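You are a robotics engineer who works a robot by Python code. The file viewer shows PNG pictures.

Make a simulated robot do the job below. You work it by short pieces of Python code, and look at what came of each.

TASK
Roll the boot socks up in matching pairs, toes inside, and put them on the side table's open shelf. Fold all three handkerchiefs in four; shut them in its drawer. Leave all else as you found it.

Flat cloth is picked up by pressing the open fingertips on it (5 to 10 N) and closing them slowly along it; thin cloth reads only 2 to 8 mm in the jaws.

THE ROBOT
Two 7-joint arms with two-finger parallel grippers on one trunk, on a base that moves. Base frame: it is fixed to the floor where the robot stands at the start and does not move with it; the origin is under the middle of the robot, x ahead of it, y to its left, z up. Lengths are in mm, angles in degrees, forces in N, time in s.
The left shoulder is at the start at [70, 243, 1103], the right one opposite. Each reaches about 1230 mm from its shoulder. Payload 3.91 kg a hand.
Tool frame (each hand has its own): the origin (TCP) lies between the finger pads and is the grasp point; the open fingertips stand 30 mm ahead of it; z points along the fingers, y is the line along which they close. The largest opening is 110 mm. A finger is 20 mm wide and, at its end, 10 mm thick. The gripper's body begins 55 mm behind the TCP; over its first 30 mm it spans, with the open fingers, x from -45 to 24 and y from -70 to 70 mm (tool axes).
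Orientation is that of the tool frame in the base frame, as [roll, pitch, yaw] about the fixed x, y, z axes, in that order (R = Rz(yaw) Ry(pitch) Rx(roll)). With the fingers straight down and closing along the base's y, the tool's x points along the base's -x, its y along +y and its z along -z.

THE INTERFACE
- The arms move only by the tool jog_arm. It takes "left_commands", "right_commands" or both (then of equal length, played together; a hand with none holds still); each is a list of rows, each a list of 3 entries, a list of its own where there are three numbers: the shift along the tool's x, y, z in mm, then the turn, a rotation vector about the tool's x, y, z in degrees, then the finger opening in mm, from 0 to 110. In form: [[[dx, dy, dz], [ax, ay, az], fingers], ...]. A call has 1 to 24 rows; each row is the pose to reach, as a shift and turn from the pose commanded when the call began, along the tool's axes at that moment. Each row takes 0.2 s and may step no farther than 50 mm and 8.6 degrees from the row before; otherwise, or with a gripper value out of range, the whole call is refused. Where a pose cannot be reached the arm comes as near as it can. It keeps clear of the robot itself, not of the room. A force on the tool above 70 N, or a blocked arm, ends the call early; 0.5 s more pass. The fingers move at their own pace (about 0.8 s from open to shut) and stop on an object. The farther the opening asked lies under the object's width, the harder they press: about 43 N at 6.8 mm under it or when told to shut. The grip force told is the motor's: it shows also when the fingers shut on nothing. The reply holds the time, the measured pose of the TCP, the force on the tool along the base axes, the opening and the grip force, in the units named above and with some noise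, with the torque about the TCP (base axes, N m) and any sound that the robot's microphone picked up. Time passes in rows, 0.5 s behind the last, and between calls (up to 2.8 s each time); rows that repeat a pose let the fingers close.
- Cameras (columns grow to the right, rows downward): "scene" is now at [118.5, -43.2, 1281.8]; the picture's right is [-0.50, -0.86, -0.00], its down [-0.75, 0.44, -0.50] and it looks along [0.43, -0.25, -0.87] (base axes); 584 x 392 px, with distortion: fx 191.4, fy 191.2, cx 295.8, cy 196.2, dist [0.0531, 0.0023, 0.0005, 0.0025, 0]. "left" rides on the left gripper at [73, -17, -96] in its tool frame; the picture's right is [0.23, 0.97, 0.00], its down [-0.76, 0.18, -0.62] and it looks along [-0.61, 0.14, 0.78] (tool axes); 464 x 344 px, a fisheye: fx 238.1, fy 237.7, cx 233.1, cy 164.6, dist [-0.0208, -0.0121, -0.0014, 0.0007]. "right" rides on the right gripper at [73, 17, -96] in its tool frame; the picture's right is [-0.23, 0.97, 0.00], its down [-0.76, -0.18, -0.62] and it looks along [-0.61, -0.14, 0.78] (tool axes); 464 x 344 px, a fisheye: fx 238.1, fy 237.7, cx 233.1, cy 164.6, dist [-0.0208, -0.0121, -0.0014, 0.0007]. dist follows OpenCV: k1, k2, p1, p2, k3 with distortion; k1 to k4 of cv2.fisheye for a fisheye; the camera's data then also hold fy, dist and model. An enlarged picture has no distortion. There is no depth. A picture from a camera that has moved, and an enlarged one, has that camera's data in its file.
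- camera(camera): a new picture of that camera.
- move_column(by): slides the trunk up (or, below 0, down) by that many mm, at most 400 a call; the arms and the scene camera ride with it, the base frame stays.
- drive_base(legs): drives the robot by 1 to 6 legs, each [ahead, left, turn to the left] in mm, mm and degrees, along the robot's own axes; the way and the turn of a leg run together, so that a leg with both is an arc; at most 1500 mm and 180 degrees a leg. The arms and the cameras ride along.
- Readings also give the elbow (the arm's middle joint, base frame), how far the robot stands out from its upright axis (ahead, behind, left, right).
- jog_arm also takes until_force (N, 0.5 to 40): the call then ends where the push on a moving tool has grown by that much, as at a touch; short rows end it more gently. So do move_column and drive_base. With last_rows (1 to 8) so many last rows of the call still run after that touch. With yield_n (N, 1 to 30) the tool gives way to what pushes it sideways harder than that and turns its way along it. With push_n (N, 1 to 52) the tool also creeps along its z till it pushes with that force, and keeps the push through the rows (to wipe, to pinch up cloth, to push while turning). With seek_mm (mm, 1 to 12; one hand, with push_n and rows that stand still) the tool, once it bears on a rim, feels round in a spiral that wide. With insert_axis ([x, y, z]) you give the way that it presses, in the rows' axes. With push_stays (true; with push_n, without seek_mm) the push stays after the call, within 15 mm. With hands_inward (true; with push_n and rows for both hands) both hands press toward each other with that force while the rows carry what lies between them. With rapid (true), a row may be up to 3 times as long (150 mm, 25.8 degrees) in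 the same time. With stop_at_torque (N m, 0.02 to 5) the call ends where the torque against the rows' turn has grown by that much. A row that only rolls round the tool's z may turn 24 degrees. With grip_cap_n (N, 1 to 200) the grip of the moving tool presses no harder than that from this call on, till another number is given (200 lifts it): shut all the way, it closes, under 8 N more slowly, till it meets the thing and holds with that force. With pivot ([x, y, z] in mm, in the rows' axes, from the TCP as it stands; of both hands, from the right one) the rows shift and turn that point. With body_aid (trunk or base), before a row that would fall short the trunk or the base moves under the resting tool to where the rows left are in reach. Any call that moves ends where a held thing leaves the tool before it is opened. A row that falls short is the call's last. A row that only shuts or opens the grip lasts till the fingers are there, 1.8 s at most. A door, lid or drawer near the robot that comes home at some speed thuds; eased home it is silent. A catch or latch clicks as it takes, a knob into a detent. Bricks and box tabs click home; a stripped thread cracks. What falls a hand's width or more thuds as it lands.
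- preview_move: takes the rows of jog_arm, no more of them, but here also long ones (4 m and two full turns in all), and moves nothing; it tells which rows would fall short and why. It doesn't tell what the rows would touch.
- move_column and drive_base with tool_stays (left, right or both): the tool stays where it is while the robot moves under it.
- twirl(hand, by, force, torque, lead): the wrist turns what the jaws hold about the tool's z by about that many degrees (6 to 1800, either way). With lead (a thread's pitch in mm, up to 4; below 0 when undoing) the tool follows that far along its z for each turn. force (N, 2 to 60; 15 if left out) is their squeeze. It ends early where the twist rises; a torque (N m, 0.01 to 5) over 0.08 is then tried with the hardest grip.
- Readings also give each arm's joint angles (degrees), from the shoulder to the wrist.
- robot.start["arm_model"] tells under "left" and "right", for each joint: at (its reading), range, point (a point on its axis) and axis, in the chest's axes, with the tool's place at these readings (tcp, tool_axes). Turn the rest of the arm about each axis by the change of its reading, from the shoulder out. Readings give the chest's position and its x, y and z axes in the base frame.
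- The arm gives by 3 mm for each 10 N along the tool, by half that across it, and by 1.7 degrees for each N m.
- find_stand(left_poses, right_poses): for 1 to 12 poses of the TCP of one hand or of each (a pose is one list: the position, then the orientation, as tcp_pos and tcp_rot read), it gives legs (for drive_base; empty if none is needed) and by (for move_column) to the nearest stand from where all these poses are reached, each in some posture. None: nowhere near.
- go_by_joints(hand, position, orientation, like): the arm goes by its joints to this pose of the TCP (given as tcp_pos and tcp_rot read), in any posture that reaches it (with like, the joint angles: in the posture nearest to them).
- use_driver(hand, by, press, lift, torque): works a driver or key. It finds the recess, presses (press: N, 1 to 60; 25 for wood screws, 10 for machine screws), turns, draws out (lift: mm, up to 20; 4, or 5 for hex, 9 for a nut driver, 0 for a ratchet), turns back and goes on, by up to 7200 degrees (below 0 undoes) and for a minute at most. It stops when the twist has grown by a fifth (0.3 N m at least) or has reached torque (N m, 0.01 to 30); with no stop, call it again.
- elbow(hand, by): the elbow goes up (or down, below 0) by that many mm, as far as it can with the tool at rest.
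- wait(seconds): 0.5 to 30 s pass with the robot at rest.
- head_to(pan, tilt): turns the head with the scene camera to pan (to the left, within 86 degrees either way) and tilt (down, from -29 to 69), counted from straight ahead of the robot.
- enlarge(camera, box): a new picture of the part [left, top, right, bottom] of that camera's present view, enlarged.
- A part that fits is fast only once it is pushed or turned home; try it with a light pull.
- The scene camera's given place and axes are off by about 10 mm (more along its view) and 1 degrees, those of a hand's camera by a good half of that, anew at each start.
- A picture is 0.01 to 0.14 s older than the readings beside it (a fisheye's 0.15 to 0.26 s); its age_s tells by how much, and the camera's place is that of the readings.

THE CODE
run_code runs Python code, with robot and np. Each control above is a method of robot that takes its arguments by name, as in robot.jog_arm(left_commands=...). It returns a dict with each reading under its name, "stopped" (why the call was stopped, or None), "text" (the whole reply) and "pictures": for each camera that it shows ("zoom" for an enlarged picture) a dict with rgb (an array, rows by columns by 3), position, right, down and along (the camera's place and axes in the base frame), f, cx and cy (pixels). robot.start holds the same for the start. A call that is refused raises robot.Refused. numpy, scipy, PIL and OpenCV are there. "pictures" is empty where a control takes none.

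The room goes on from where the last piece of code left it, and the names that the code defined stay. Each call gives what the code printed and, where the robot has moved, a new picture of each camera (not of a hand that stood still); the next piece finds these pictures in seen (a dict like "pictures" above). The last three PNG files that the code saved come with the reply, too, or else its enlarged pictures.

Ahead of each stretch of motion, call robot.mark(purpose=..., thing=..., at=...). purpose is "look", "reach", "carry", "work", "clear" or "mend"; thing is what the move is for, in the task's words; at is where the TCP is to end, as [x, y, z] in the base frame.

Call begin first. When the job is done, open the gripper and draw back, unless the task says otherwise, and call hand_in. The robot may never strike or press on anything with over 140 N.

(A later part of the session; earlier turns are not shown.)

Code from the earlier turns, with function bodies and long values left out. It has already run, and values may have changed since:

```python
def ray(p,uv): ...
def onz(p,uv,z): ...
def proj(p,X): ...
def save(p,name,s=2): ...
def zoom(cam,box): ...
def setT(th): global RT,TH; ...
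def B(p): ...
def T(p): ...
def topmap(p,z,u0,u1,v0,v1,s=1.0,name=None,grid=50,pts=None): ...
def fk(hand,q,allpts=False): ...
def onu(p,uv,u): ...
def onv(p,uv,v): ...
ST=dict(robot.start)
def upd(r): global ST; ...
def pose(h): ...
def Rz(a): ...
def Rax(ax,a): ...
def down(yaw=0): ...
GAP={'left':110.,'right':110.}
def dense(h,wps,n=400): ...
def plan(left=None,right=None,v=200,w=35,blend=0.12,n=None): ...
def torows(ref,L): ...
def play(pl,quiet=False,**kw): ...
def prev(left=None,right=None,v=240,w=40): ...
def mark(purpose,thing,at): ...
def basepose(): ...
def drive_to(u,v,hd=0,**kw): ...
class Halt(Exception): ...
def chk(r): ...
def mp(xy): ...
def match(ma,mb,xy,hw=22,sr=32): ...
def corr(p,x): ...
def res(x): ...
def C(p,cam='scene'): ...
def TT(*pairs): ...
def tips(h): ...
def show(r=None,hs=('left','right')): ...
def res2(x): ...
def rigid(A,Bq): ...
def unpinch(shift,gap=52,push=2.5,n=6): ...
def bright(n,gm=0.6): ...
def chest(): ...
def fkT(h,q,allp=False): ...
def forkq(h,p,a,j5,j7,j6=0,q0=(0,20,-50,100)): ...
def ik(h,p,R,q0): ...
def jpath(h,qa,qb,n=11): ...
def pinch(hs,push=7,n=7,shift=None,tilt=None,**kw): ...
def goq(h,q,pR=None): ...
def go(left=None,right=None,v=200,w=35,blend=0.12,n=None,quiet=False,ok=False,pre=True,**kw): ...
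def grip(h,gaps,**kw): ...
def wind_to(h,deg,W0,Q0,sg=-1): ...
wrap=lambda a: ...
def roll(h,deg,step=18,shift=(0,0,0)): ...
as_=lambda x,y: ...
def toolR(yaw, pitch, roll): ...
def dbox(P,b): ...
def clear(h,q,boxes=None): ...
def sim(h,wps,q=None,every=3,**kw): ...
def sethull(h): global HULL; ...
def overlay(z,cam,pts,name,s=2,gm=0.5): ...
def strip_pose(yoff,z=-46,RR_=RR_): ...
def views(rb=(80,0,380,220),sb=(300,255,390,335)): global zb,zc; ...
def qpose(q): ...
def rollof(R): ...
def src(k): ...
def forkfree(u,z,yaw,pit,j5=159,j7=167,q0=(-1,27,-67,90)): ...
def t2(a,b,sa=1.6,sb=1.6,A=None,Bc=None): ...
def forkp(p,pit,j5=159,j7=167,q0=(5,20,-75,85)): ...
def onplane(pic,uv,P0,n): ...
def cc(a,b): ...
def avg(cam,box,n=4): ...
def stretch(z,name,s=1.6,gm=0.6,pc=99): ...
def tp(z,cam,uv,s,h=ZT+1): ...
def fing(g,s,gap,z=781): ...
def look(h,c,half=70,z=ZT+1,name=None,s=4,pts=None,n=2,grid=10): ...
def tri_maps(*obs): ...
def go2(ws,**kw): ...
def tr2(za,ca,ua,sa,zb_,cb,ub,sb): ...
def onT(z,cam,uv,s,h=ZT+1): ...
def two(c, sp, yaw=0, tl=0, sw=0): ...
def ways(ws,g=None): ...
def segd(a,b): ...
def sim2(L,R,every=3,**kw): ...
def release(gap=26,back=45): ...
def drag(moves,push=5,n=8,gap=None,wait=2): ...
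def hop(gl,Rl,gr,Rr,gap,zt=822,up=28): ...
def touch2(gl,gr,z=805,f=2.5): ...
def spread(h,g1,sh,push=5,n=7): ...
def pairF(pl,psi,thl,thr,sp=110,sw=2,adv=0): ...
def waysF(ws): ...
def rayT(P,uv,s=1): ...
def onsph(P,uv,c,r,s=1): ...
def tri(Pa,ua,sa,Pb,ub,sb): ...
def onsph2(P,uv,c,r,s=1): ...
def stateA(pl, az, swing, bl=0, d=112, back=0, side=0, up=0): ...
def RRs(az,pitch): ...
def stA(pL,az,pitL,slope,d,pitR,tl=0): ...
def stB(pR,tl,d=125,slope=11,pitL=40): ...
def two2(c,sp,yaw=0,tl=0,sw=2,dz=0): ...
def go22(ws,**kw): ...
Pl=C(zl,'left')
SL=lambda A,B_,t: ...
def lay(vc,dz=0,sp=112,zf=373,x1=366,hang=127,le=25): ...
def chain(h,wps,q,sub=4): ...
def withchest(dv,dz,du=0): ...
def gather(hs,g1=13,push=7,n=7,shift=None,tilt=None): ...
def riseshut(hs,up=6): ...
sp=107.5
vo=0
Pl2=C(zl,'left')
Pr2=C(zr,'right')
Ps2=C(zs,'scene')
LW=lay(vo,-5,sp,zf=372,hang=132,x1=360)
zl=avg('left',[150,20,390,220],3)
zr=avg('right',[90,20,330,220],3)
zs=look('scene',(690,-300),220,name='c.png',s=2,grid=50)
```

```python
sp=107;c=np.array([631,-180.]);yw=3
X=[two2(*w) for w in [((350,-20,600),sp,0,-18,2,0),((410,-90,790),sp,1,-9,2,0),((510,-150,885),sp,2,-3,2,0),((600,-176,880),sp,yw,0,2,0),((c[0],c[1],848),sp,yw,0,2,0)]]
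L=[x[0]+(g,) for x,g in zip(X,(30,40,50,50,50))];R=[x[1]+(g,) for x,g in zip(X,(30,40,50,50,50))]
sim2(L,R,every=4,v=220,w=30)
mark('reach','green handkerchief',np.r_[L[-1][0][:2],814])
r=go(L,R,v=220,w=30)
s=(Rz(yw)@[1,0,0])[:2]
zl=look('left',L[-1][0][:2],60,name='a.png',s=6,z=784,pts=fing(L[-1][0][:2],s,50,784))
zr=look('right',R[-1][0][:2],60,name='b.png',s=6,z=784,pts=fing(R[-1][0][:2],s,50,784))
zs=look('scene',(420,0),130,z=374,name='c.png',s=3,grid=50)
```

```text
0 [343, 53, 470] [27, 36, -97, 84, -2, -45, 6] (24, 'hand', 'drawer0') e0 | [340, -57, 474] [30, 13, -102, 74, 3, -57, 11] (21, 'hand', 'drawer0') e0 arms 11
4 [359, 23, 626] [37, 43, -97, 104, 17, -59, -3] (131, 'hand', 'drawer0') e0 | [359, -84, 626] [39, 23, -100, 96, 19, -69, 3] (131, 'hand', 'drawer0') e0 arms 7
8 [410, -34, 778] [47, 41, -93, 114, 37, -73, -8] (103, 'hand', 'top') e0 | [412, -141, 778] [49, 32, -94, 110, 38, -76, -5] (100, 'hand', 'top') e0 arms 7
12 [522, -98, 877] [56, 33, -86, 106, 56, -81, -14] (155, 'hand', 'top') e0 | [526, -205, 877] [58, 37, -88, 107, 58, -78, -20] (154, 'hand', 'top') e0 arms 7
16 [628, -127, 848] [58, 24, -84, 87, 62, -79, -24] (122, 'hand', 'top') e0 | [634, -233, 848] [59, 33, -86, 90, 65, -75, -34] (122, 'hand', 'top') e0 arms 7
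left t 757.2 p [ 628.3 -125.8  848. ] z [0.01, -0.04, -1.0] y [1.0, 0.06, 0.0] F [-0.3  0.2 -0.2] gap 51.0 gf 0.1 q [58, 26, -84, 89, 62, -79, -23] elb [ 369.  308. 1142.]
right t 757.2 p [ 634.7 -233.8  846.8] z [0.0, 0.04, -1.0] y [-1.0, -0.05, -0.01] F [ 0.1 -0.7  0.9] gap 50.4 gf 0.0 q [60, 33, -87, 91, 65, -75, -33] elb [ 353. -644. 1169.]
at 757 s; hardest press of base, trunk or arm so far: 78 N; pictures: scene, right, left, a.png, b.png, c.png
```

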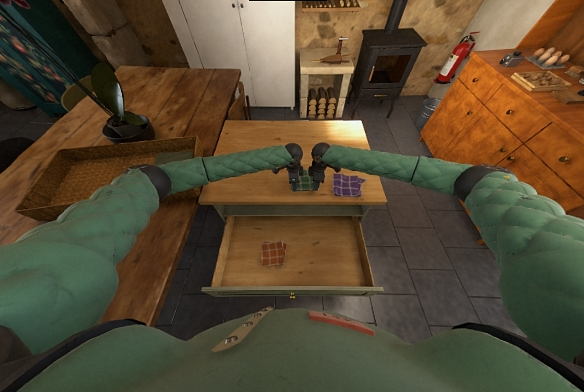

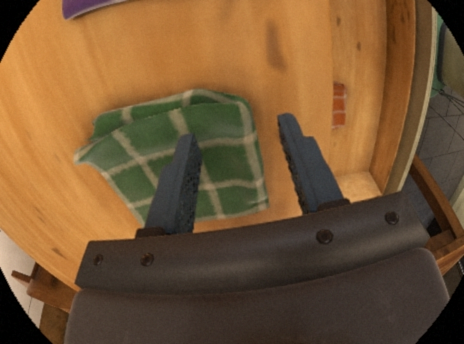

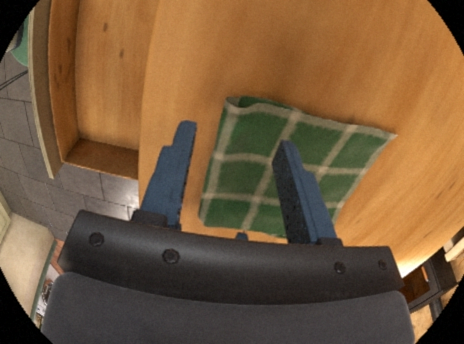

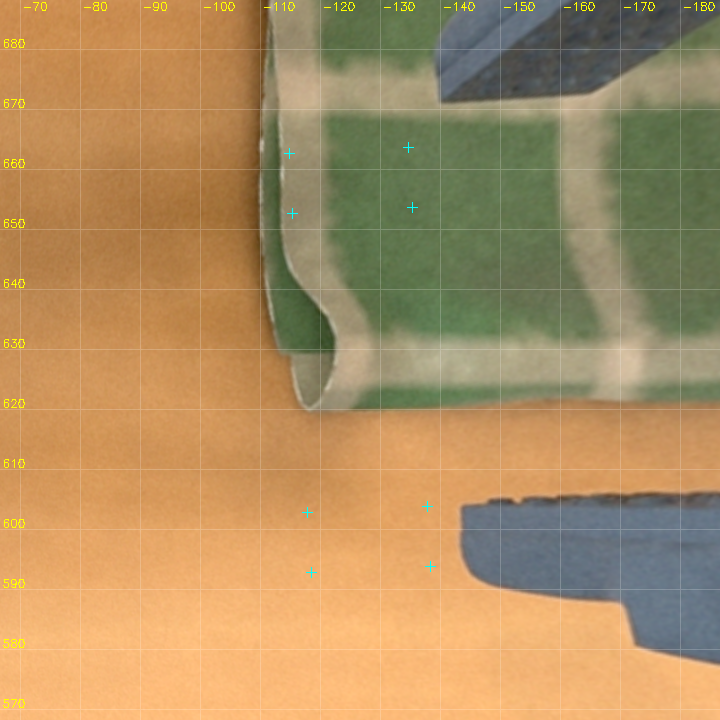

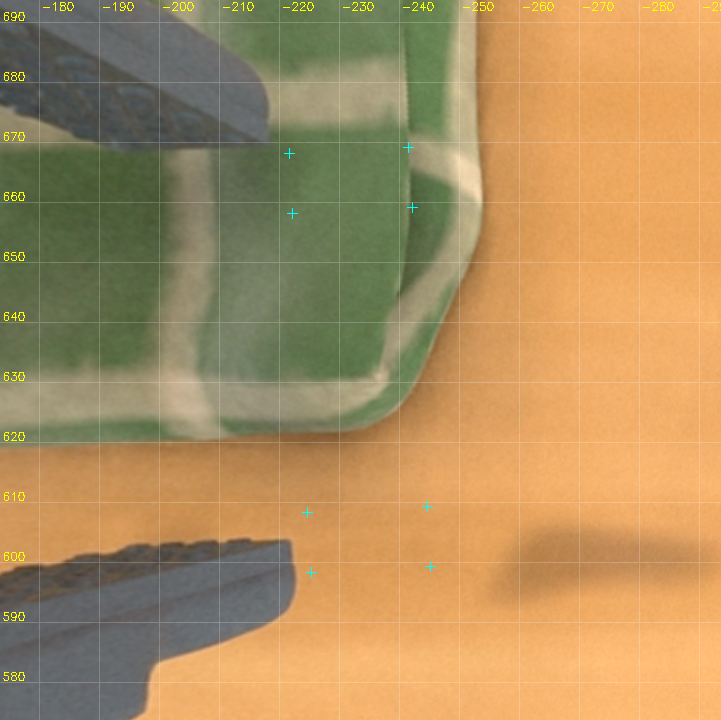

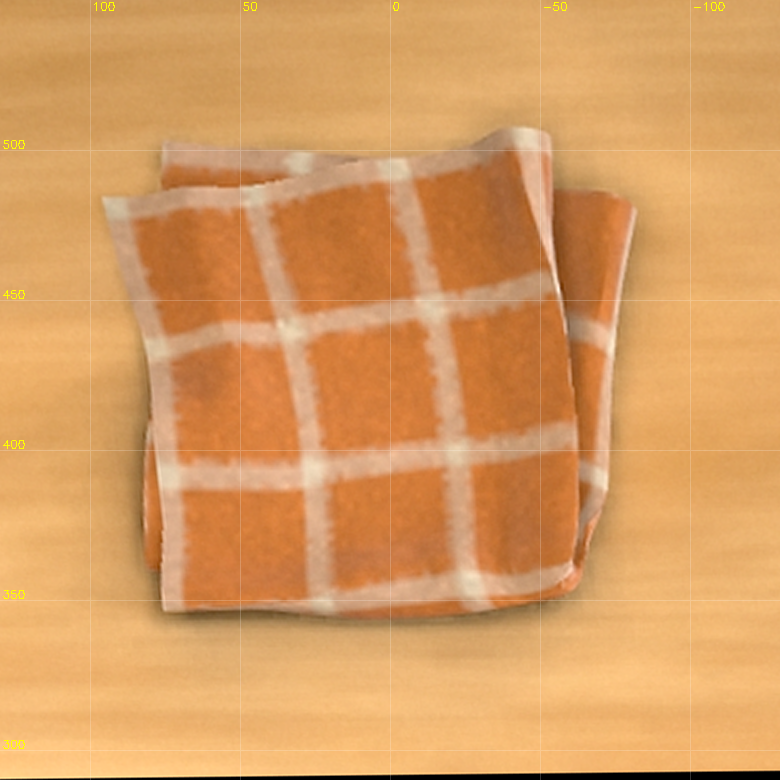

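```python
gl=np.array([624,-125.5]);gr=np.array([626,-232.])
a_,b_=two((0,0,0),106,1,-3,2)
r=go([(np.r_[gl,828],a_[1],50)],[(np.r_[gr,828],b_[1],50)],v=60,quiet=True)
r=go([(np.r_[gl,807],)],[(np.r_[gr,807],)],v=20,until_force=2.5,ok=True,quiet=True)
r=gather(('left','right'),g1=14,push=4,n=6,shift={'left':18,'right':-18})
zl=avg('left',[185,70,305,190],3);stretch(zl,'a.png',1.8);zr=avg('right',[180,70,300,190],3);stretch(zr,'b.png',1.8)
zs=avg('scene',[283,162,328,198],3);stretch(zs,'c.png',1.5,0.7)
```

```text
left t 762.9 p [ 641.7 -125.8  812.9] z [0.05, -0.03, -1.0] y [1.0, 0.01, 0.05] F [ 0.1 -0.4  3.2] gap 12.0 gf 0.5 q [58, 24, -86, 85, 59, -75, -26] elb [ 370.  295. 1132.]
right t 762.9 p [ 643.9 -230.9  812.3] z [0.05, 0.04, -1.0] y [-1.0, -0.02, -0.05] F [-1.3 -0.4  4.5] gap 13.4 gf 0.3 q [58, 32, -87, 88, 61, -72, -32] elb [ 352. -632. 1150.]
at 763 s; hardest press of base, trunk or arm so far: 78 N; pictures: scene, right, left, a.png, b.png, c.png
```

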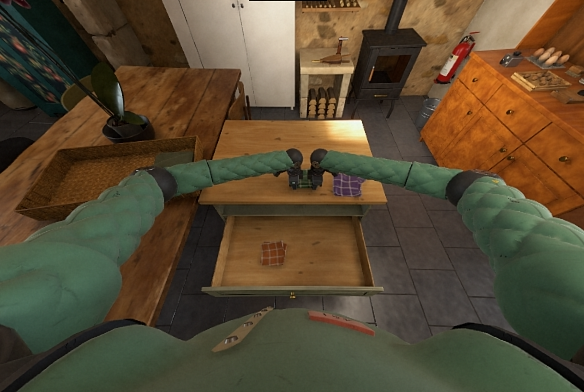

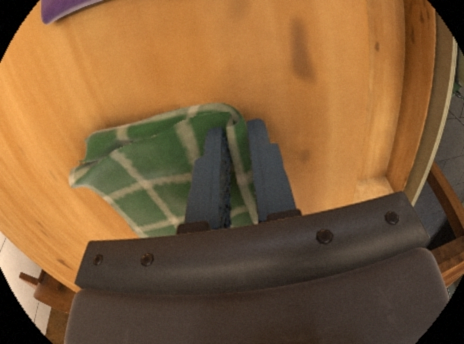

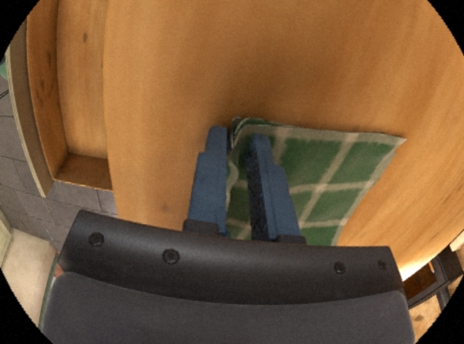

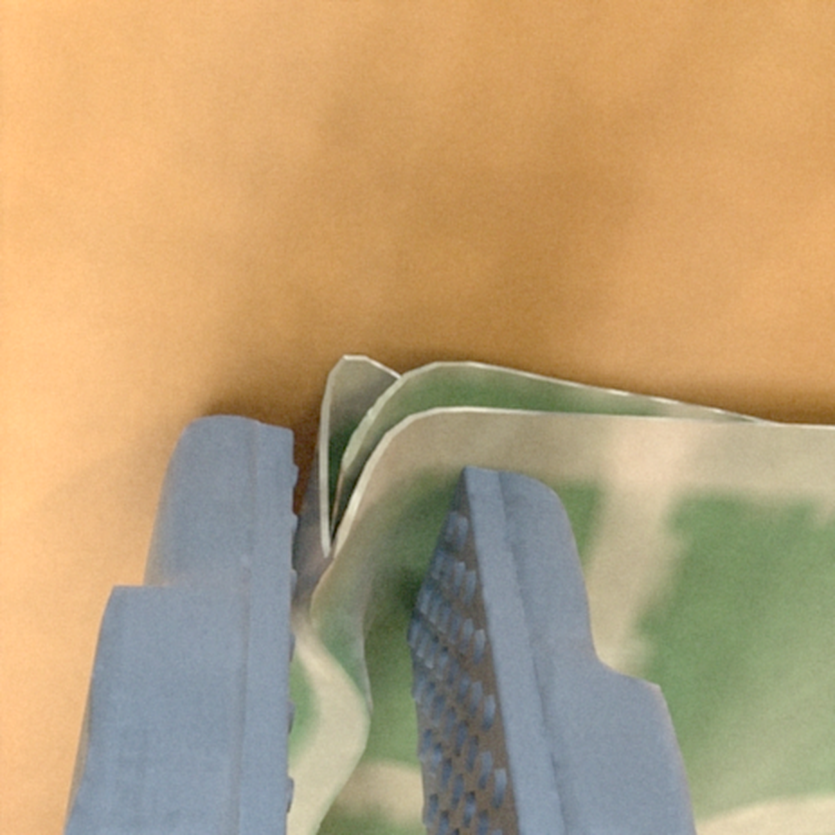

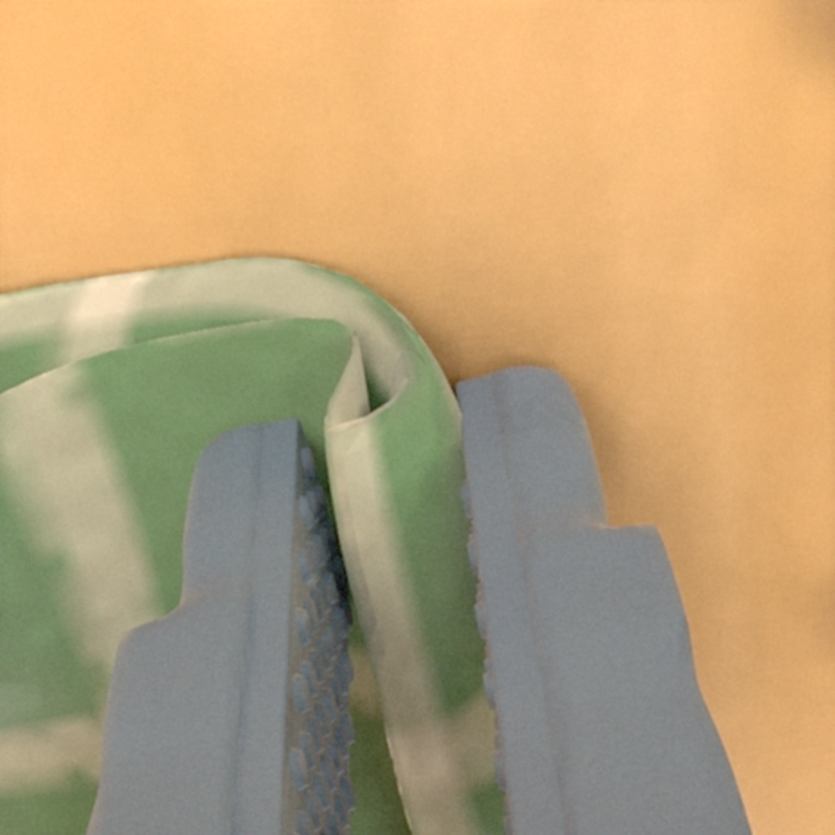

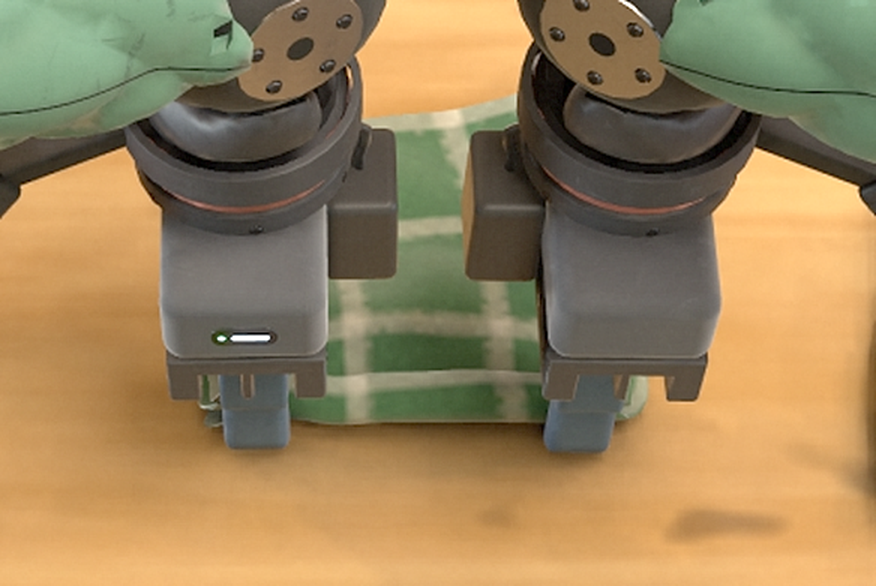

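```python
r=riseshut(('left','right'),3.0)
zl=avg('left',[195,80,295,180],3);stretch(zl,'a.png',1.8);zr=avg('right',[190,80,290,180],3);stretch(zr,'b.png',1.8)
```

```text
left t 768.7 p [ 641.2 -125.3  815.3] z [0.05, -0.03, -1.0] y [1.0, 0.01, 0.05] F [-0.9 -0.2  1.4] gap 3.6 gf 6.9 q [58, 25, -86, 86, 58, -75, -26] elb [ 369.  297. 1133.]
right t 768.7 p [ 644.3 -231.5  814.2] z [0.04, 0.04, -1.0] y [-1.0, -0.02, -0.05] F [-0.1 -0.6  1. ] gap 3.9 gf 4.2 q [58, 32, -87, 88, 61, -72, -32] elb [ 351. -633. 1151.]
at 769 s; hardest press of base, trunk or arm so far: 78 N; pictures: scene, right, left, a.png, b.png
```

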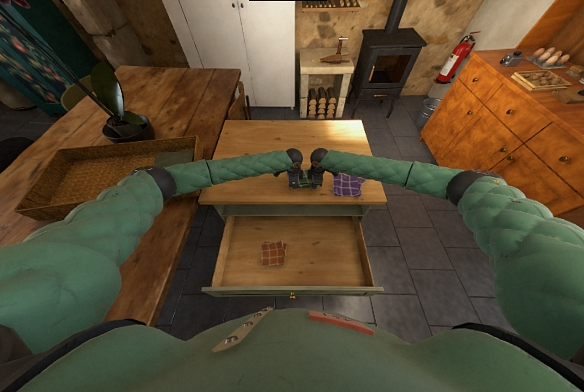

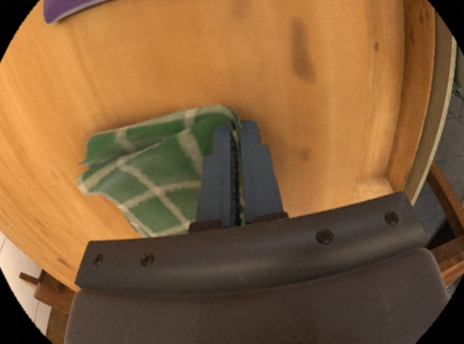

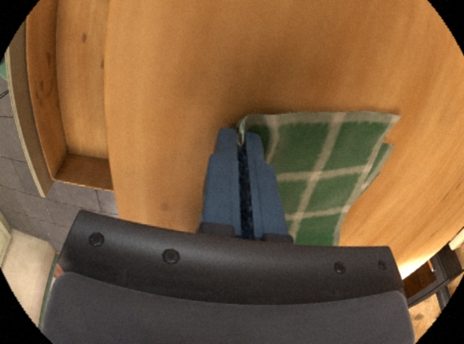

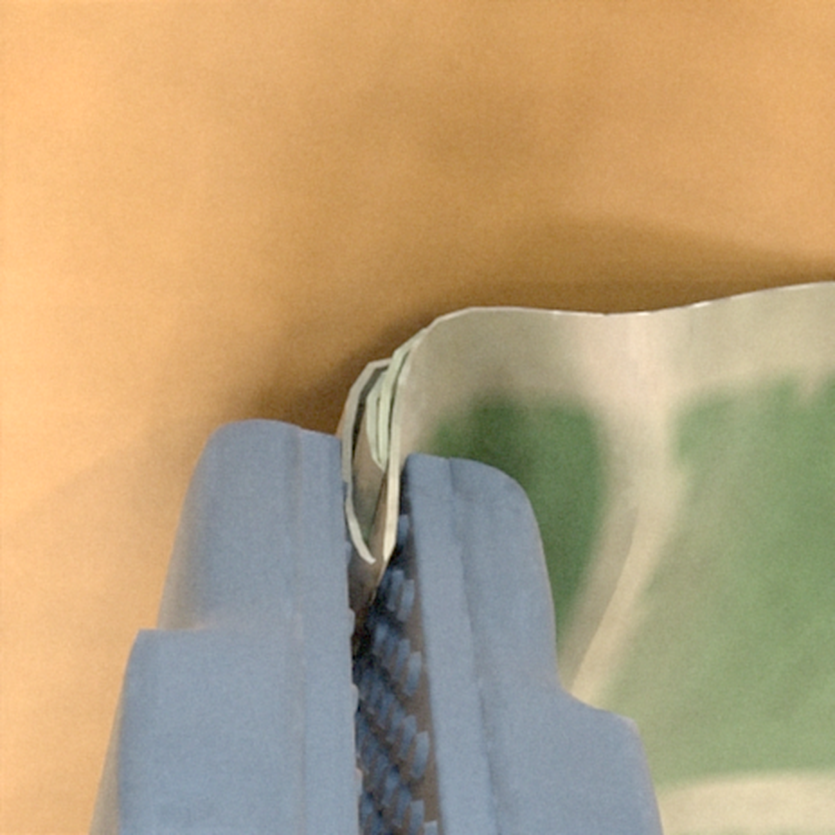

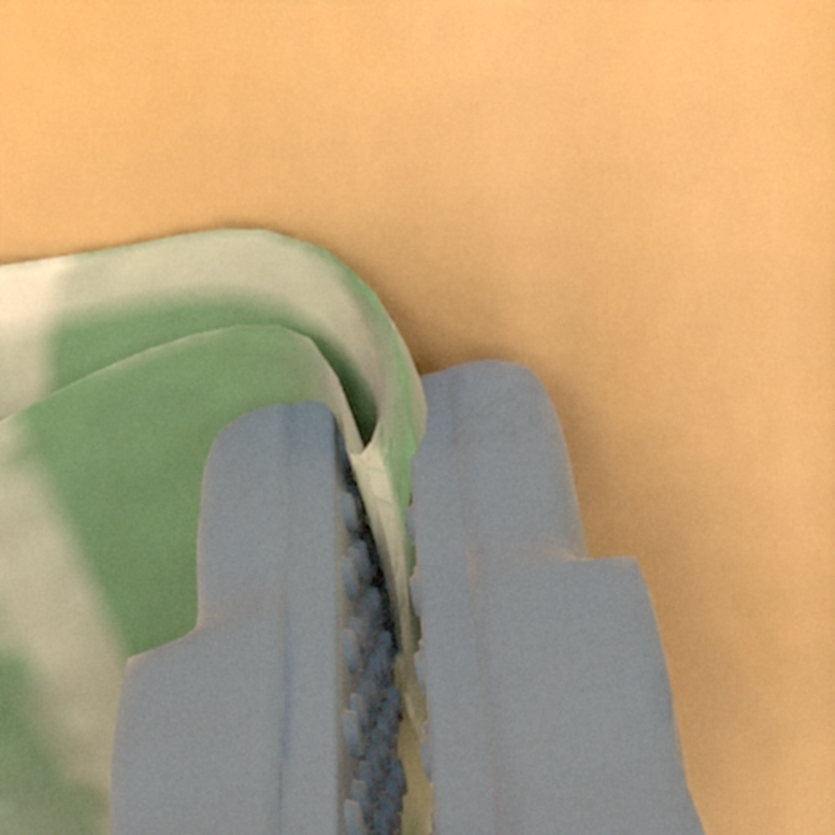

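```python
mark('carry','green handkerchief',[360,-120,410])
pl_,Rl=pose('left');pr_,Rr=pose('right');c=(pl_+pr_)/2;sp=107;vc=c[1]
r=go22([((c[0]+4,vc,850),sp,1,-3,2,0),((c[0]+22,vc,905),sp,1,-2,2,0),((c[0]+30,vc,968),sp,0,0,2,0)],v=110,w=30)
zs=avg('scene',[272,145,342,205],3);stretch(zs,'c.png',1.7,0.7)
zl=avg('left',[170,20,310,160],2);stretch(zl,'a.png',1.5);zr=avg('right',[170,20,310,160],2);stretch(zr,'b.png',1.5)
```

```text
left t 771.2 p [ 673.7 -124.5  967.6] z [0.0, -0.04, -1.0] y [1.0, 0.01, -0.0] F [-0.4  0.2  0.2] gap 3.5 gf 6.8 q [66, 26, -81, 90, 69, -86, -27] elb [ 400.  309. 1199.]
right t 771.2 p [ 672.  -231.5  968.1] z [0.01, 0.03, -1.0] y [-1.0, 0.0, -0.01] F [-0.1 -0.8  0.7] gap 2.5 gf 42.9 q [66, 34, -82, 94, 70, -84, -30] elb [ 376. -648. 1216.]
at 772 s; hardest press of base, trunk or arm so far: 78 N; pictures: scene, right, left, c.png, a.png, b.png
```

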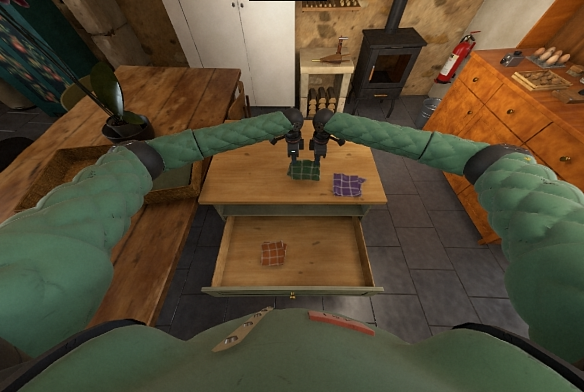

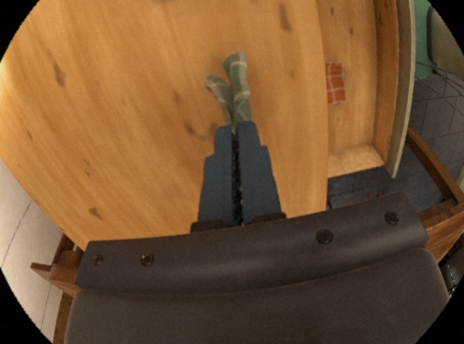

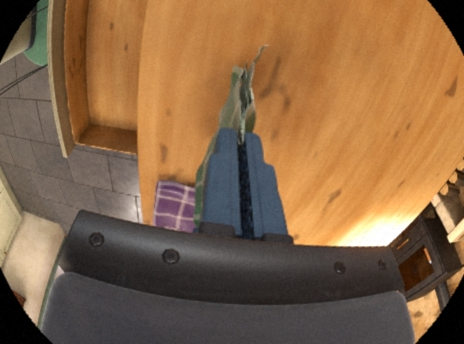

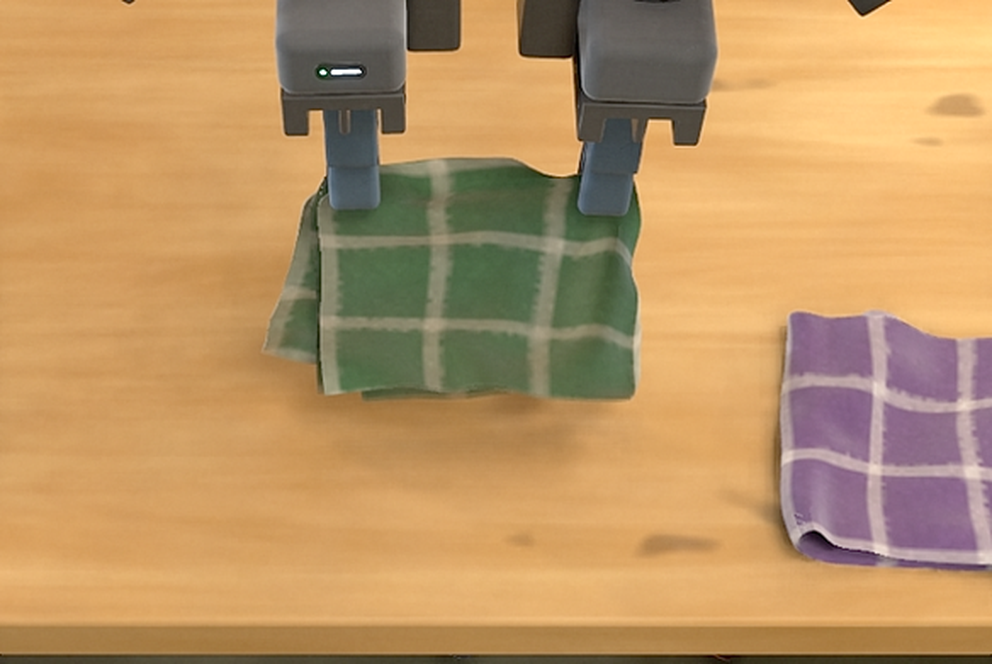

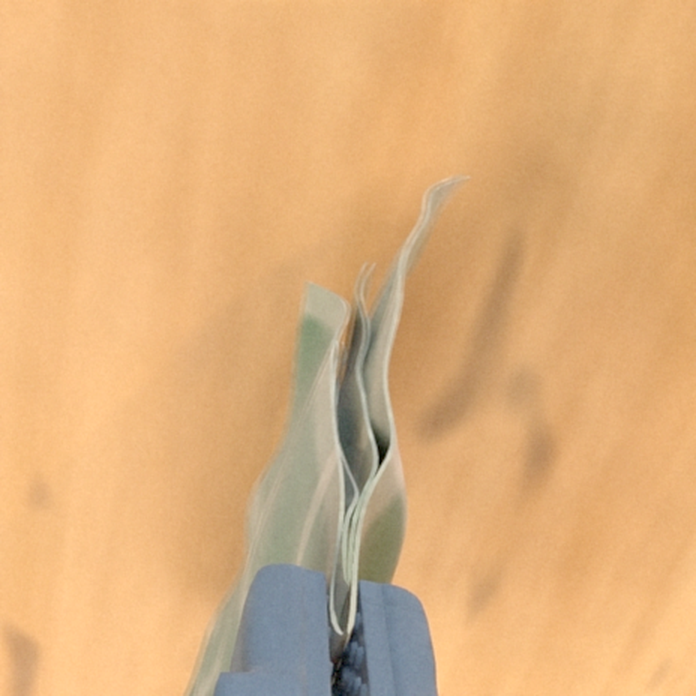

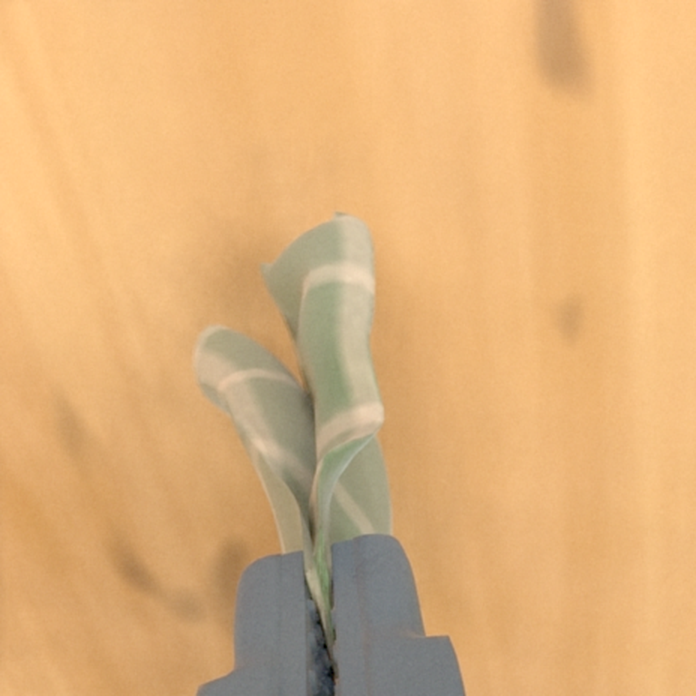

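```python
vo=-186
LW=lay(vo,0,sp,zf=372,hang=128,x1=360)
ws=[((570,vc,968),sp,0,-3,2,0),((462,vo,925),sp,0,-6,2,0)]+LW
X=[two2(*w) for w in ws];sim2([x[0] for x in X],[x[1] for x in X],every=5,v=170,w=30)
r=go22(ws[:5],v=180,w=30,quiet=True)
r=go22(ws[5:],v=110,w=30)
mark('clear','green handkerchief',[342,-132,460])
r=release(gap=26,back=50)
zl=avg('left',[150,20,390,220],3);stretch(zl,'a.png',1.6,0.55);zr=avg('right',[90,20,330,220],3);stretch(zr,'b.png',1.6,0.55)
zs=look('scene',(430,-180),130,z=374,name='c.png',s=3,grid=50)
```

```text
0 [665, -125, 968] [65, 26, -81, 91, 68, -86, -27] (241, 'hand', 'top') e0 | [664, -232, 968] [66, 34, -82, 94, 70, -83, -30] (242, 'hand', 'top') e0 arms 7
5 [510, -129, 944] [60, 32, -85, 112, 58, -86, -11] (223, 'hand', 'top') e0 | [510, -236, 944] [60, 42, -85, 116, 59, -82, -16] (223, 'hand', 'top') e0 arms 7
10 [458, -132, 809] [52, 31, -92, 109, 41, -78, -7] (100, 'hand', 'top') e0 | [458, -240, 809] [51, 42, -91, 113, 42, -73, -11] (100, 'hand', 'top') e0 arms 7
15 [488, -132, 643] [45, 26, -96, 91, 27, -63, -6] (25, 'hand', 'top') e0 | [488, -240, 643] [43, 35, -94, 95, 27, -59, -10] (25, 'hand', 'top') e0 arms 7
20 [464, -132, 494] [37, 19, -98, 72, 17, -51, -3] (80, 'hand', 'case') e0 | [464, -240, 494] [35, 28, -95, 76, 17, -47, -6] (80, 'hand', 'case') e0 arms 7
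25 [360, -132, 409] [27, 17, -99, 66, -2, -48, 10] (22, 'wrist', 'drawer0') e0 | [360, -240, 409] [24, 25, -94, 70, -4, -43, 7] (22, 'wrist', 'drawer0') e0 arms 7
left t 780.1 p [ 360.7 -133.2  408.6] z [0.42, -0.04, -0.91] y [0.91, -0.0, 0.42] F [ 0.   0.4 -0.3] gap 3.5 gf 7.1 q [27, 16, -98, 66, -2, -47, 9] elb [175. 224. 928.]
right t 780.1 p [ 360.1 -238.9  408.5] z [0.42, 0.04, -0.91] y [-0.91, 0.0, -0.42] F [ 0.  -1.1  1.4] gap 2.5 gf 42.7 q [24, 25, -94, 70, -4, -43, 6] elb [ 150. -574.  941.]
left t 782.1 p [ 344.5 -130.6  456.2] z [0.43, -0.04, -0.9] y [0.9, -0.0, 0.43] F [ 0.   0.4 -0.6] gap 25.5 gf 0.0 q [27, 21, -98, 76, -2, -53, 8] elb [174. 262. 940.]
right t 782.1 p [ 344.  -241.   456.5] z [0.42, 0.04, -0.91] y [-0.91, 0.0, -0.42] F [-0.1 -1.1  0.7] gap 26.5 gf 0.0 q [25, 29, -95, 80, -3, -49, 6] elb [ 150. -611.  959.]
at 782 s; hardest press of base, trunk or arm so far: 78 N; pictures: scene, right, left, a.png, b.png, c.png
```

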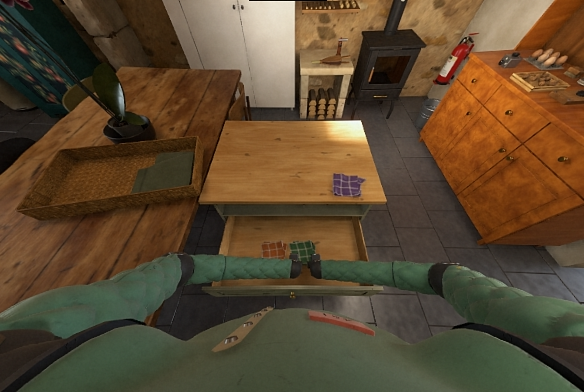

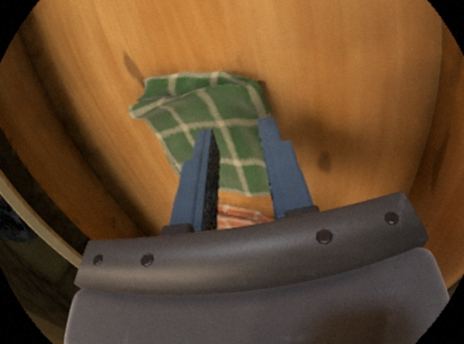

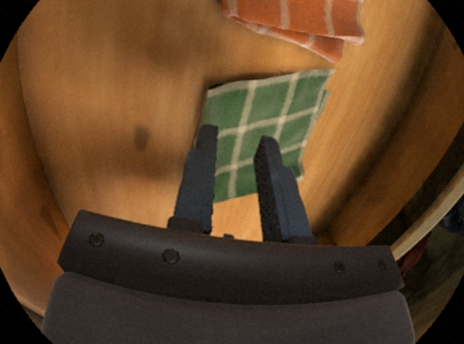

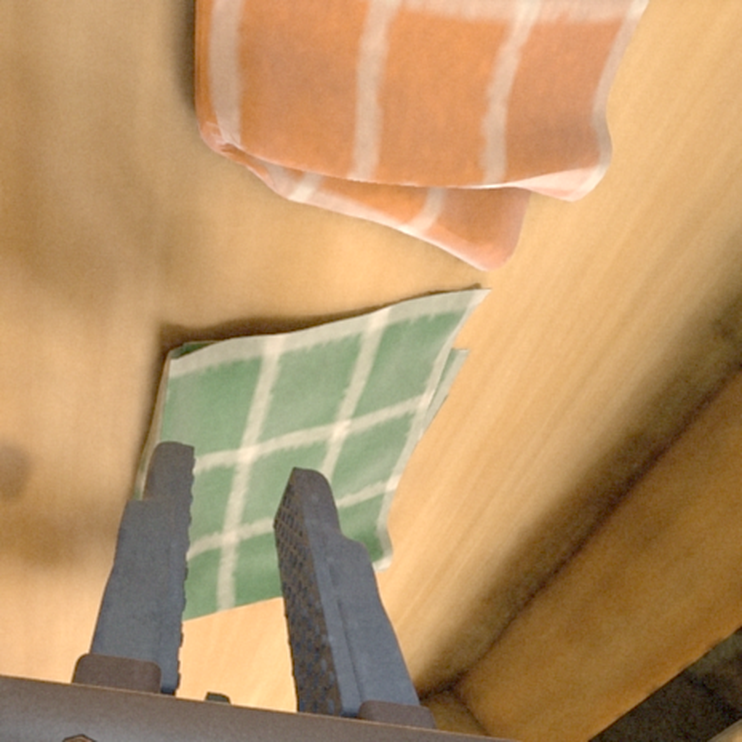

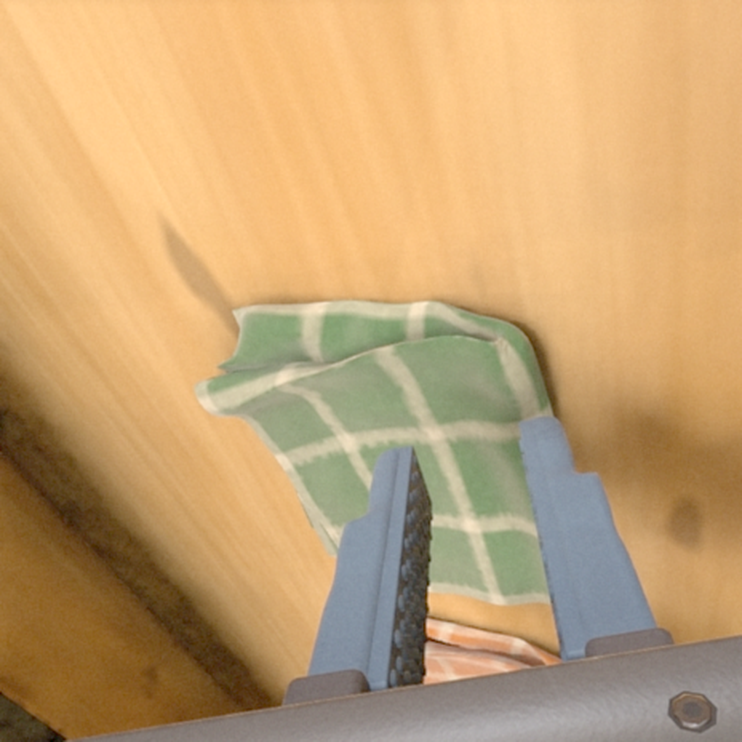

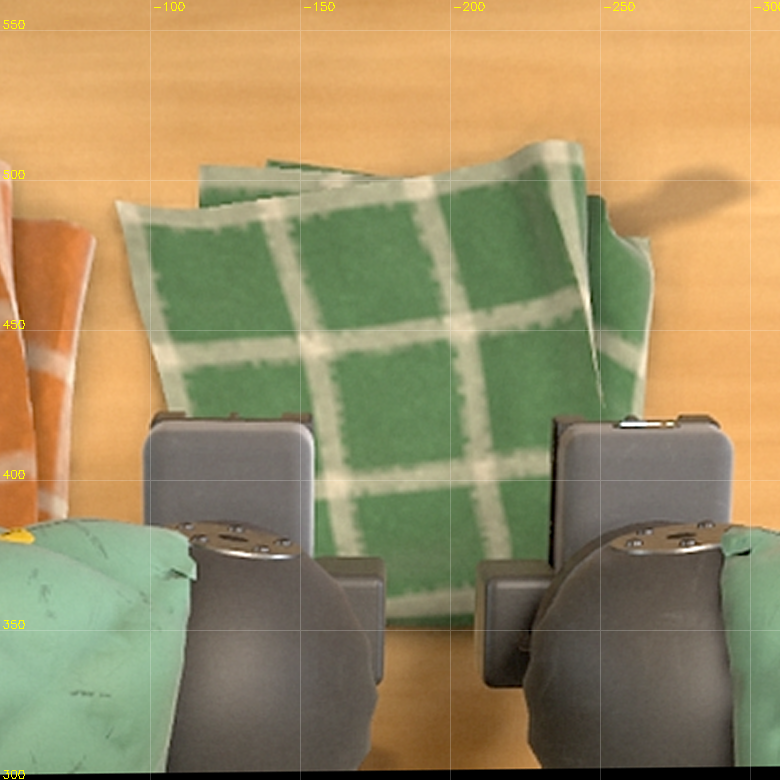

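```python
pl_,Rl=pose('left');pr_,Rr=pose('right')
go_=np.array([493.5,22.]);gg=np.array([498,-171.]);Ro=down(-7.5);Rg=down(-9)
L=[(np.array([385,-70,480.]),SL(Rl,Ro,0.35),45),(np.array([455,0,470.]),SL(Rl,Ro,0.8),70),(np.r_[go_,440],Ro,74)]
R=[(np.array([385,-235,480.]),SL(Rr,Rg,0.35),45),(np.array([460,-190,470.]),SL(Rr,Rg,0.8),70),(np.r_[gg,440],Rg,74)]
sim2(L,R,every=2,v=160,w=38)
print(Ro[:,1],Rg[:,1])
```

```text
0 [347, -128, 457] [27, 21, -98, 76, -1, -53, 9] (27, 'hand', 'drawer0') e0 | [346, -241, 458] [25, 29, -94, 80, -2, -49, 7] (26, 'hand', 'drawer0') e0 arms 13
2 [361, -106, 466] [27, 22, -94, 77, 3, -55, 13] (41, 'hand', 'drawer0') e0 | [361, -239, 466] [24, 28, -90, 80, 2, -52, 12] (40, 'hand', 'drawer0') e0 arms 26
4 [378, -81, 475] [26, 24, -89, 78, 9, -56, 17] (59, 'hand', 'drawer0') e0 | [378, -236, 475] [23, 27, -85, 79, 8, -55, 19] (53, 'hand', 'drawer0') e0 arms 34
6 [397, -58, 478] [26, 25, -85, 77, 14, -57, 22] (70, 'hand', 'drawer0') e0 | [398, -227, 478] [22, 25, -80, 77, 13, -58, 25] (63, 'hand', 'drawer0') e0 arms 40
8 [420, -35, 475] [25, 25, -81, 74, 20, -57, 26] (86, 'hand', 'drawer0') e0 | [422, -213, 475] [22, 22, -74, 73, 17, -60, 32] (82, 'hand', 'drawer0') e0 arms 46
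10 [442, -13, 472] [25, 25, -76, 71, 26, -58, 29] (97, 'hand', 'case') e0 | [446, -198, 472] [22, 18, -69, 68, 21, -62, 38] (101, 'hand', 'case') e0 arms 57
12 [467, 6, 461] [25, 23, -72, 66, 32, -57, 32] (76, 'hand', 'case') e0 | [471, -184, 461] [22, 14, -64, 61, 25, -61, 45] (74, 'hand', 'case') e0 arms 72
14 [490, 20, 443] [25, 21, -68, 58, 38, -56, 33] (51, 'hand', 'case') e0 | [495, -173, 443] [23, 9, -60, 52, 28, -59, 49] (47, 'hand', 'case') e0 arms 87
15 [494, 22, 440] [25, 20, -68, 57, 38, -55, 33] (48, 'hand', 'case') e0 | [498, -171, 440] [23, 9, -59, 51, 29, -59, 50] (43, 'hand', 'case') e0 arms 89
[0.1 1.  0. ] [0.2 1.  0. ]
at 782 s; hardest press of base, trunk or arm so far: 78 N; pictures: none, as the robot has not moved
```

```python
mark('work','green handkerchief',np.r_[gg,405])
r=go(L,R,v=160,w=38)
zl=look('left',go_-[15,0],85,name='a.png',s=4.5,z=375,pts=fing(go_,Ro[:2,1],74,375))
zr=look('right',gg-[15,0],95,name='b.png',s=4.2,z=375,pts=fing(gg,Rg[:2,1],74,375))
```

```text
left t 786.4 p [493.2  22.5 440.2] z [-0.01, -0.0, -1.0] y [0.13, 0.99, -0.0] F [-0.5  0.2 -0.1] gap 72.5 gf 0.0 q [26, 21, -68, 58, 39, -56, 34] elb [177. 265. 942.]
right t 786.4 p [ 499.  -171.2  440.6] z [0.0, -0.0, -1.0] y [0.15, 0.99, -0.0] F [-0.2 -0.9  1. ] gap 72.5 gf 0.0 q [23, 9, -58, 52, 27, -60, 50] elb [ 168. -433.  912.]
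at 786 s; hardest press of base, trunk or arm so far: 78 N; pictures: scene, right, left, a.png, b.png
```

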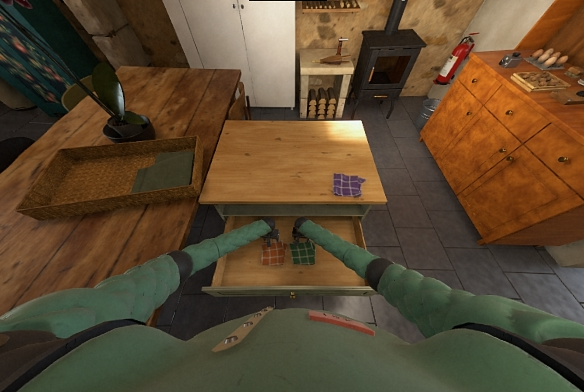

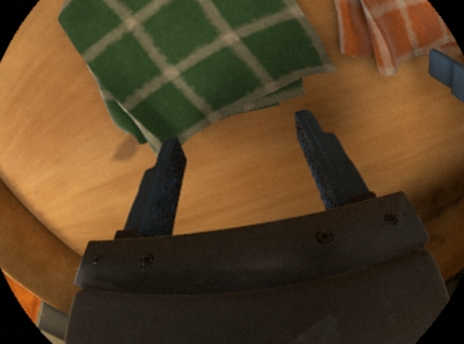

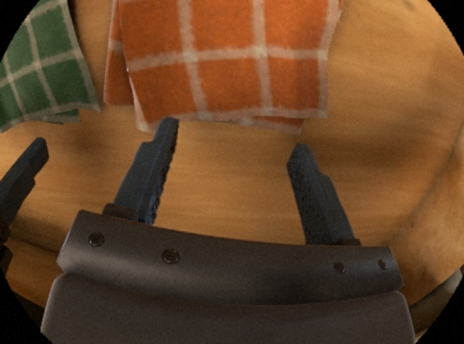

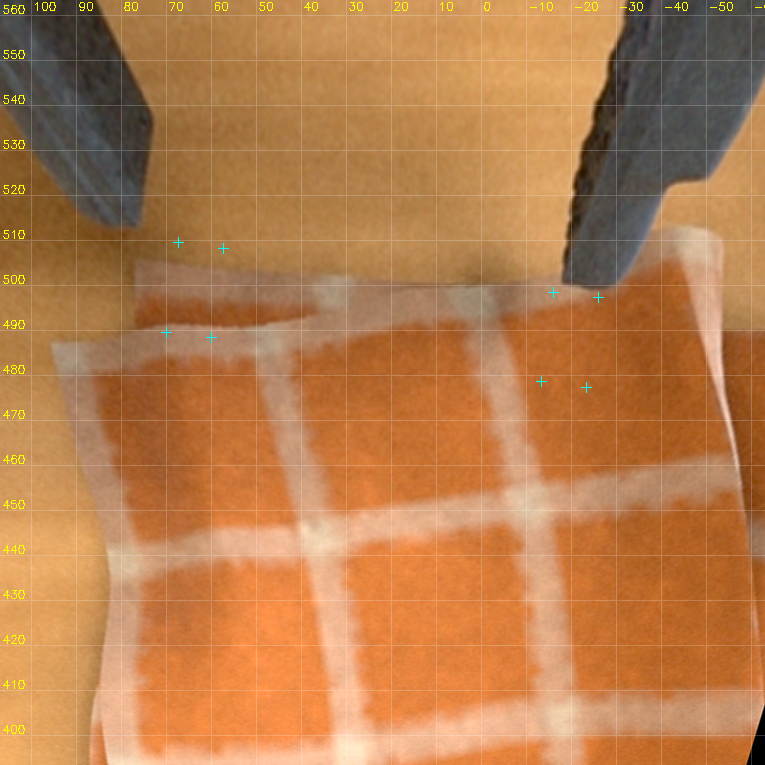

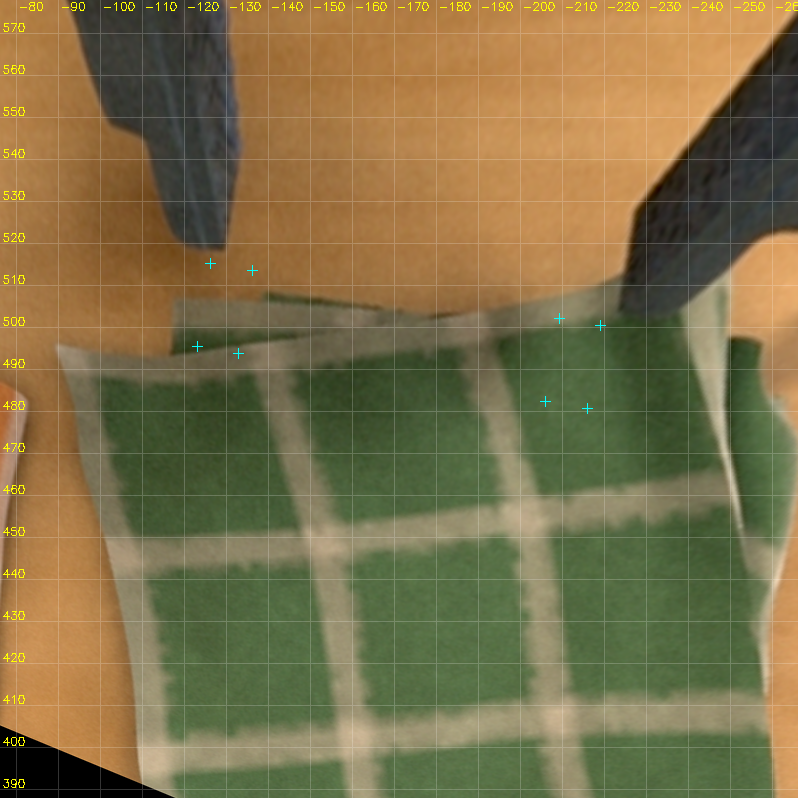

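```python
go_=np.array([496,23.]);gg=np.array([501.5,-170.])
Ro2=Rax([1,0,0],-1.8)@Ro;Rg2=Rax([1,0,0],-1.8)@Rg
r=go([(np.r_[go_,416],Ro2,74)],[(np.r_[gg,416],Rg2,74)],v=60,quiet=True)
m0={h:T(ST[h+'_moment'])*1.0 for h in('left','right')};print(ST['left_moment'],ST['right_moment'])
M=lambda h:np.array(ST[h+'_moment'])@RT
m0={h:M(h) for h in('left','right')}
r=go([(np.r_[go_,395],)],[(np.r_[gg,395],)],v=20,until_force=2.5,ok=True,quiet=True)
rows=[[[0,0,0],[0,0,0],74]]*5
r=upd(robot.jog_arm(left_commands=rows,right_commands=rows,push_n=9));show(r)
for h in m0: print(h,(M(h)-m0[h]).round(2))
```

```text
[-0.01, -0.04, -0.02] [0.13, -0.06, 0.0]
left t 791.1 p [496.6  22.7 399.2] z [0.0, -0.02, -1.0] y [0.12, 0.99, -0.02] F [-0.8  0.3  4.6] gap 72.5 gf 0.0 q [26, 16, -67, 47, 41, -50, 29] elb [183. 225. 932.]
right t 791.1 p [ 502.1 -169.7  398.8] z [-0.0, -0.02, -1.0] y [0.15, 0.99, -0.02] F [-2.2 -1.7 12.7] gap 72.4 gf 0.0 q [24, 4, -58, 39, 27, -54, 47] elb [ 185. -383.  918.]
left [0.1 0.1 0. ]
right [0.4 0.  0.1]
at 791 s; hardest press of base, trunk or arm so far: 78 N; pictures: scene, right, left
```

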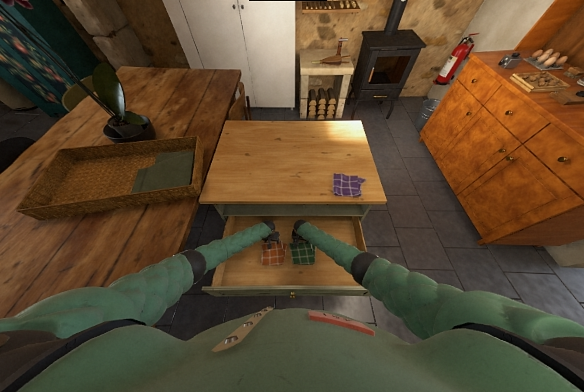

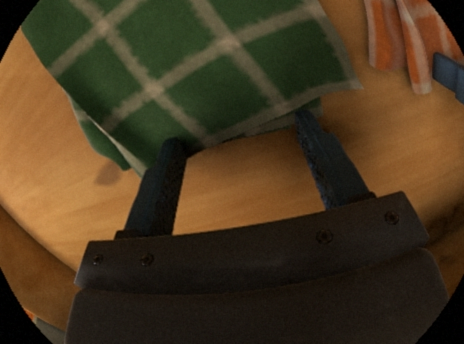

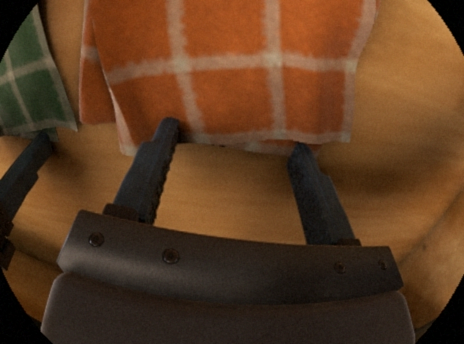

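```python
def rowsS(dg,t0):
    return [[[0,0,0],[-t0,0,0],74]]*2+[[[0,round(-dg*x/2,2),0],[round(-t0-0.25*x,2),0,0],round(74+dg*x,1)] for x in np.linspace(0,1,6)[1:]]
r=upd(robot.jog_arm(left_commands=rowsS(21,0.45),right_commands=rowsS(27,0.55),push_n=8));GAP['left']=95;GAP['right']=101;show(r)
for h in m0: print(h,(M(h)-m0[h]).round(2))
pl_,Rl=pose('left');pr_,Rr=pose('right')
r=go([(pl_+[0,0,15],),(pl_+[-3,0,42],)],[(pr_+[0,0,15],),(pr_+[-3,0,42],)],v=90,quiet=True)
zl=look('left',go_-[25,10],95,name='a.png',s=4.2,z=369)
zr=look('right',gg-[25,10],105,name='b.png',s=4,z=369)
zs=look('scene',(430,-90),200,z=369,name='c.png',s=2.2,grid=50)
```

```text
left t 794.9 p [495.9  13.7 399. ] z [0.0, -0.01, -1.0] y [0.13, 0.99, -0.01] F [-0.8  2.6  9.9] gap 94.5 gf 0.0 q [26, 16, -67, 47, 40, -50, 30] elb [183. 219. 931.]
right t 794.9 p [ 501.1 -182.2  398.8] z [0.0, -0.02, -1.0] y [0.16, 0.99, -0.02] F [-0.1  0.6  6.7] gap 100.7 gf 0.1 q [24, 5, -57, 41, 27, -54, 47] elb [ 180. -395.  915.]
left [-0.1  0.1 -0. ]
right [-0.  0. -0.]
at 796 s; hardest press of base, trunk or arm so far: 78 N; pictures: scene, right, left, a.png, b.png, c.png
```

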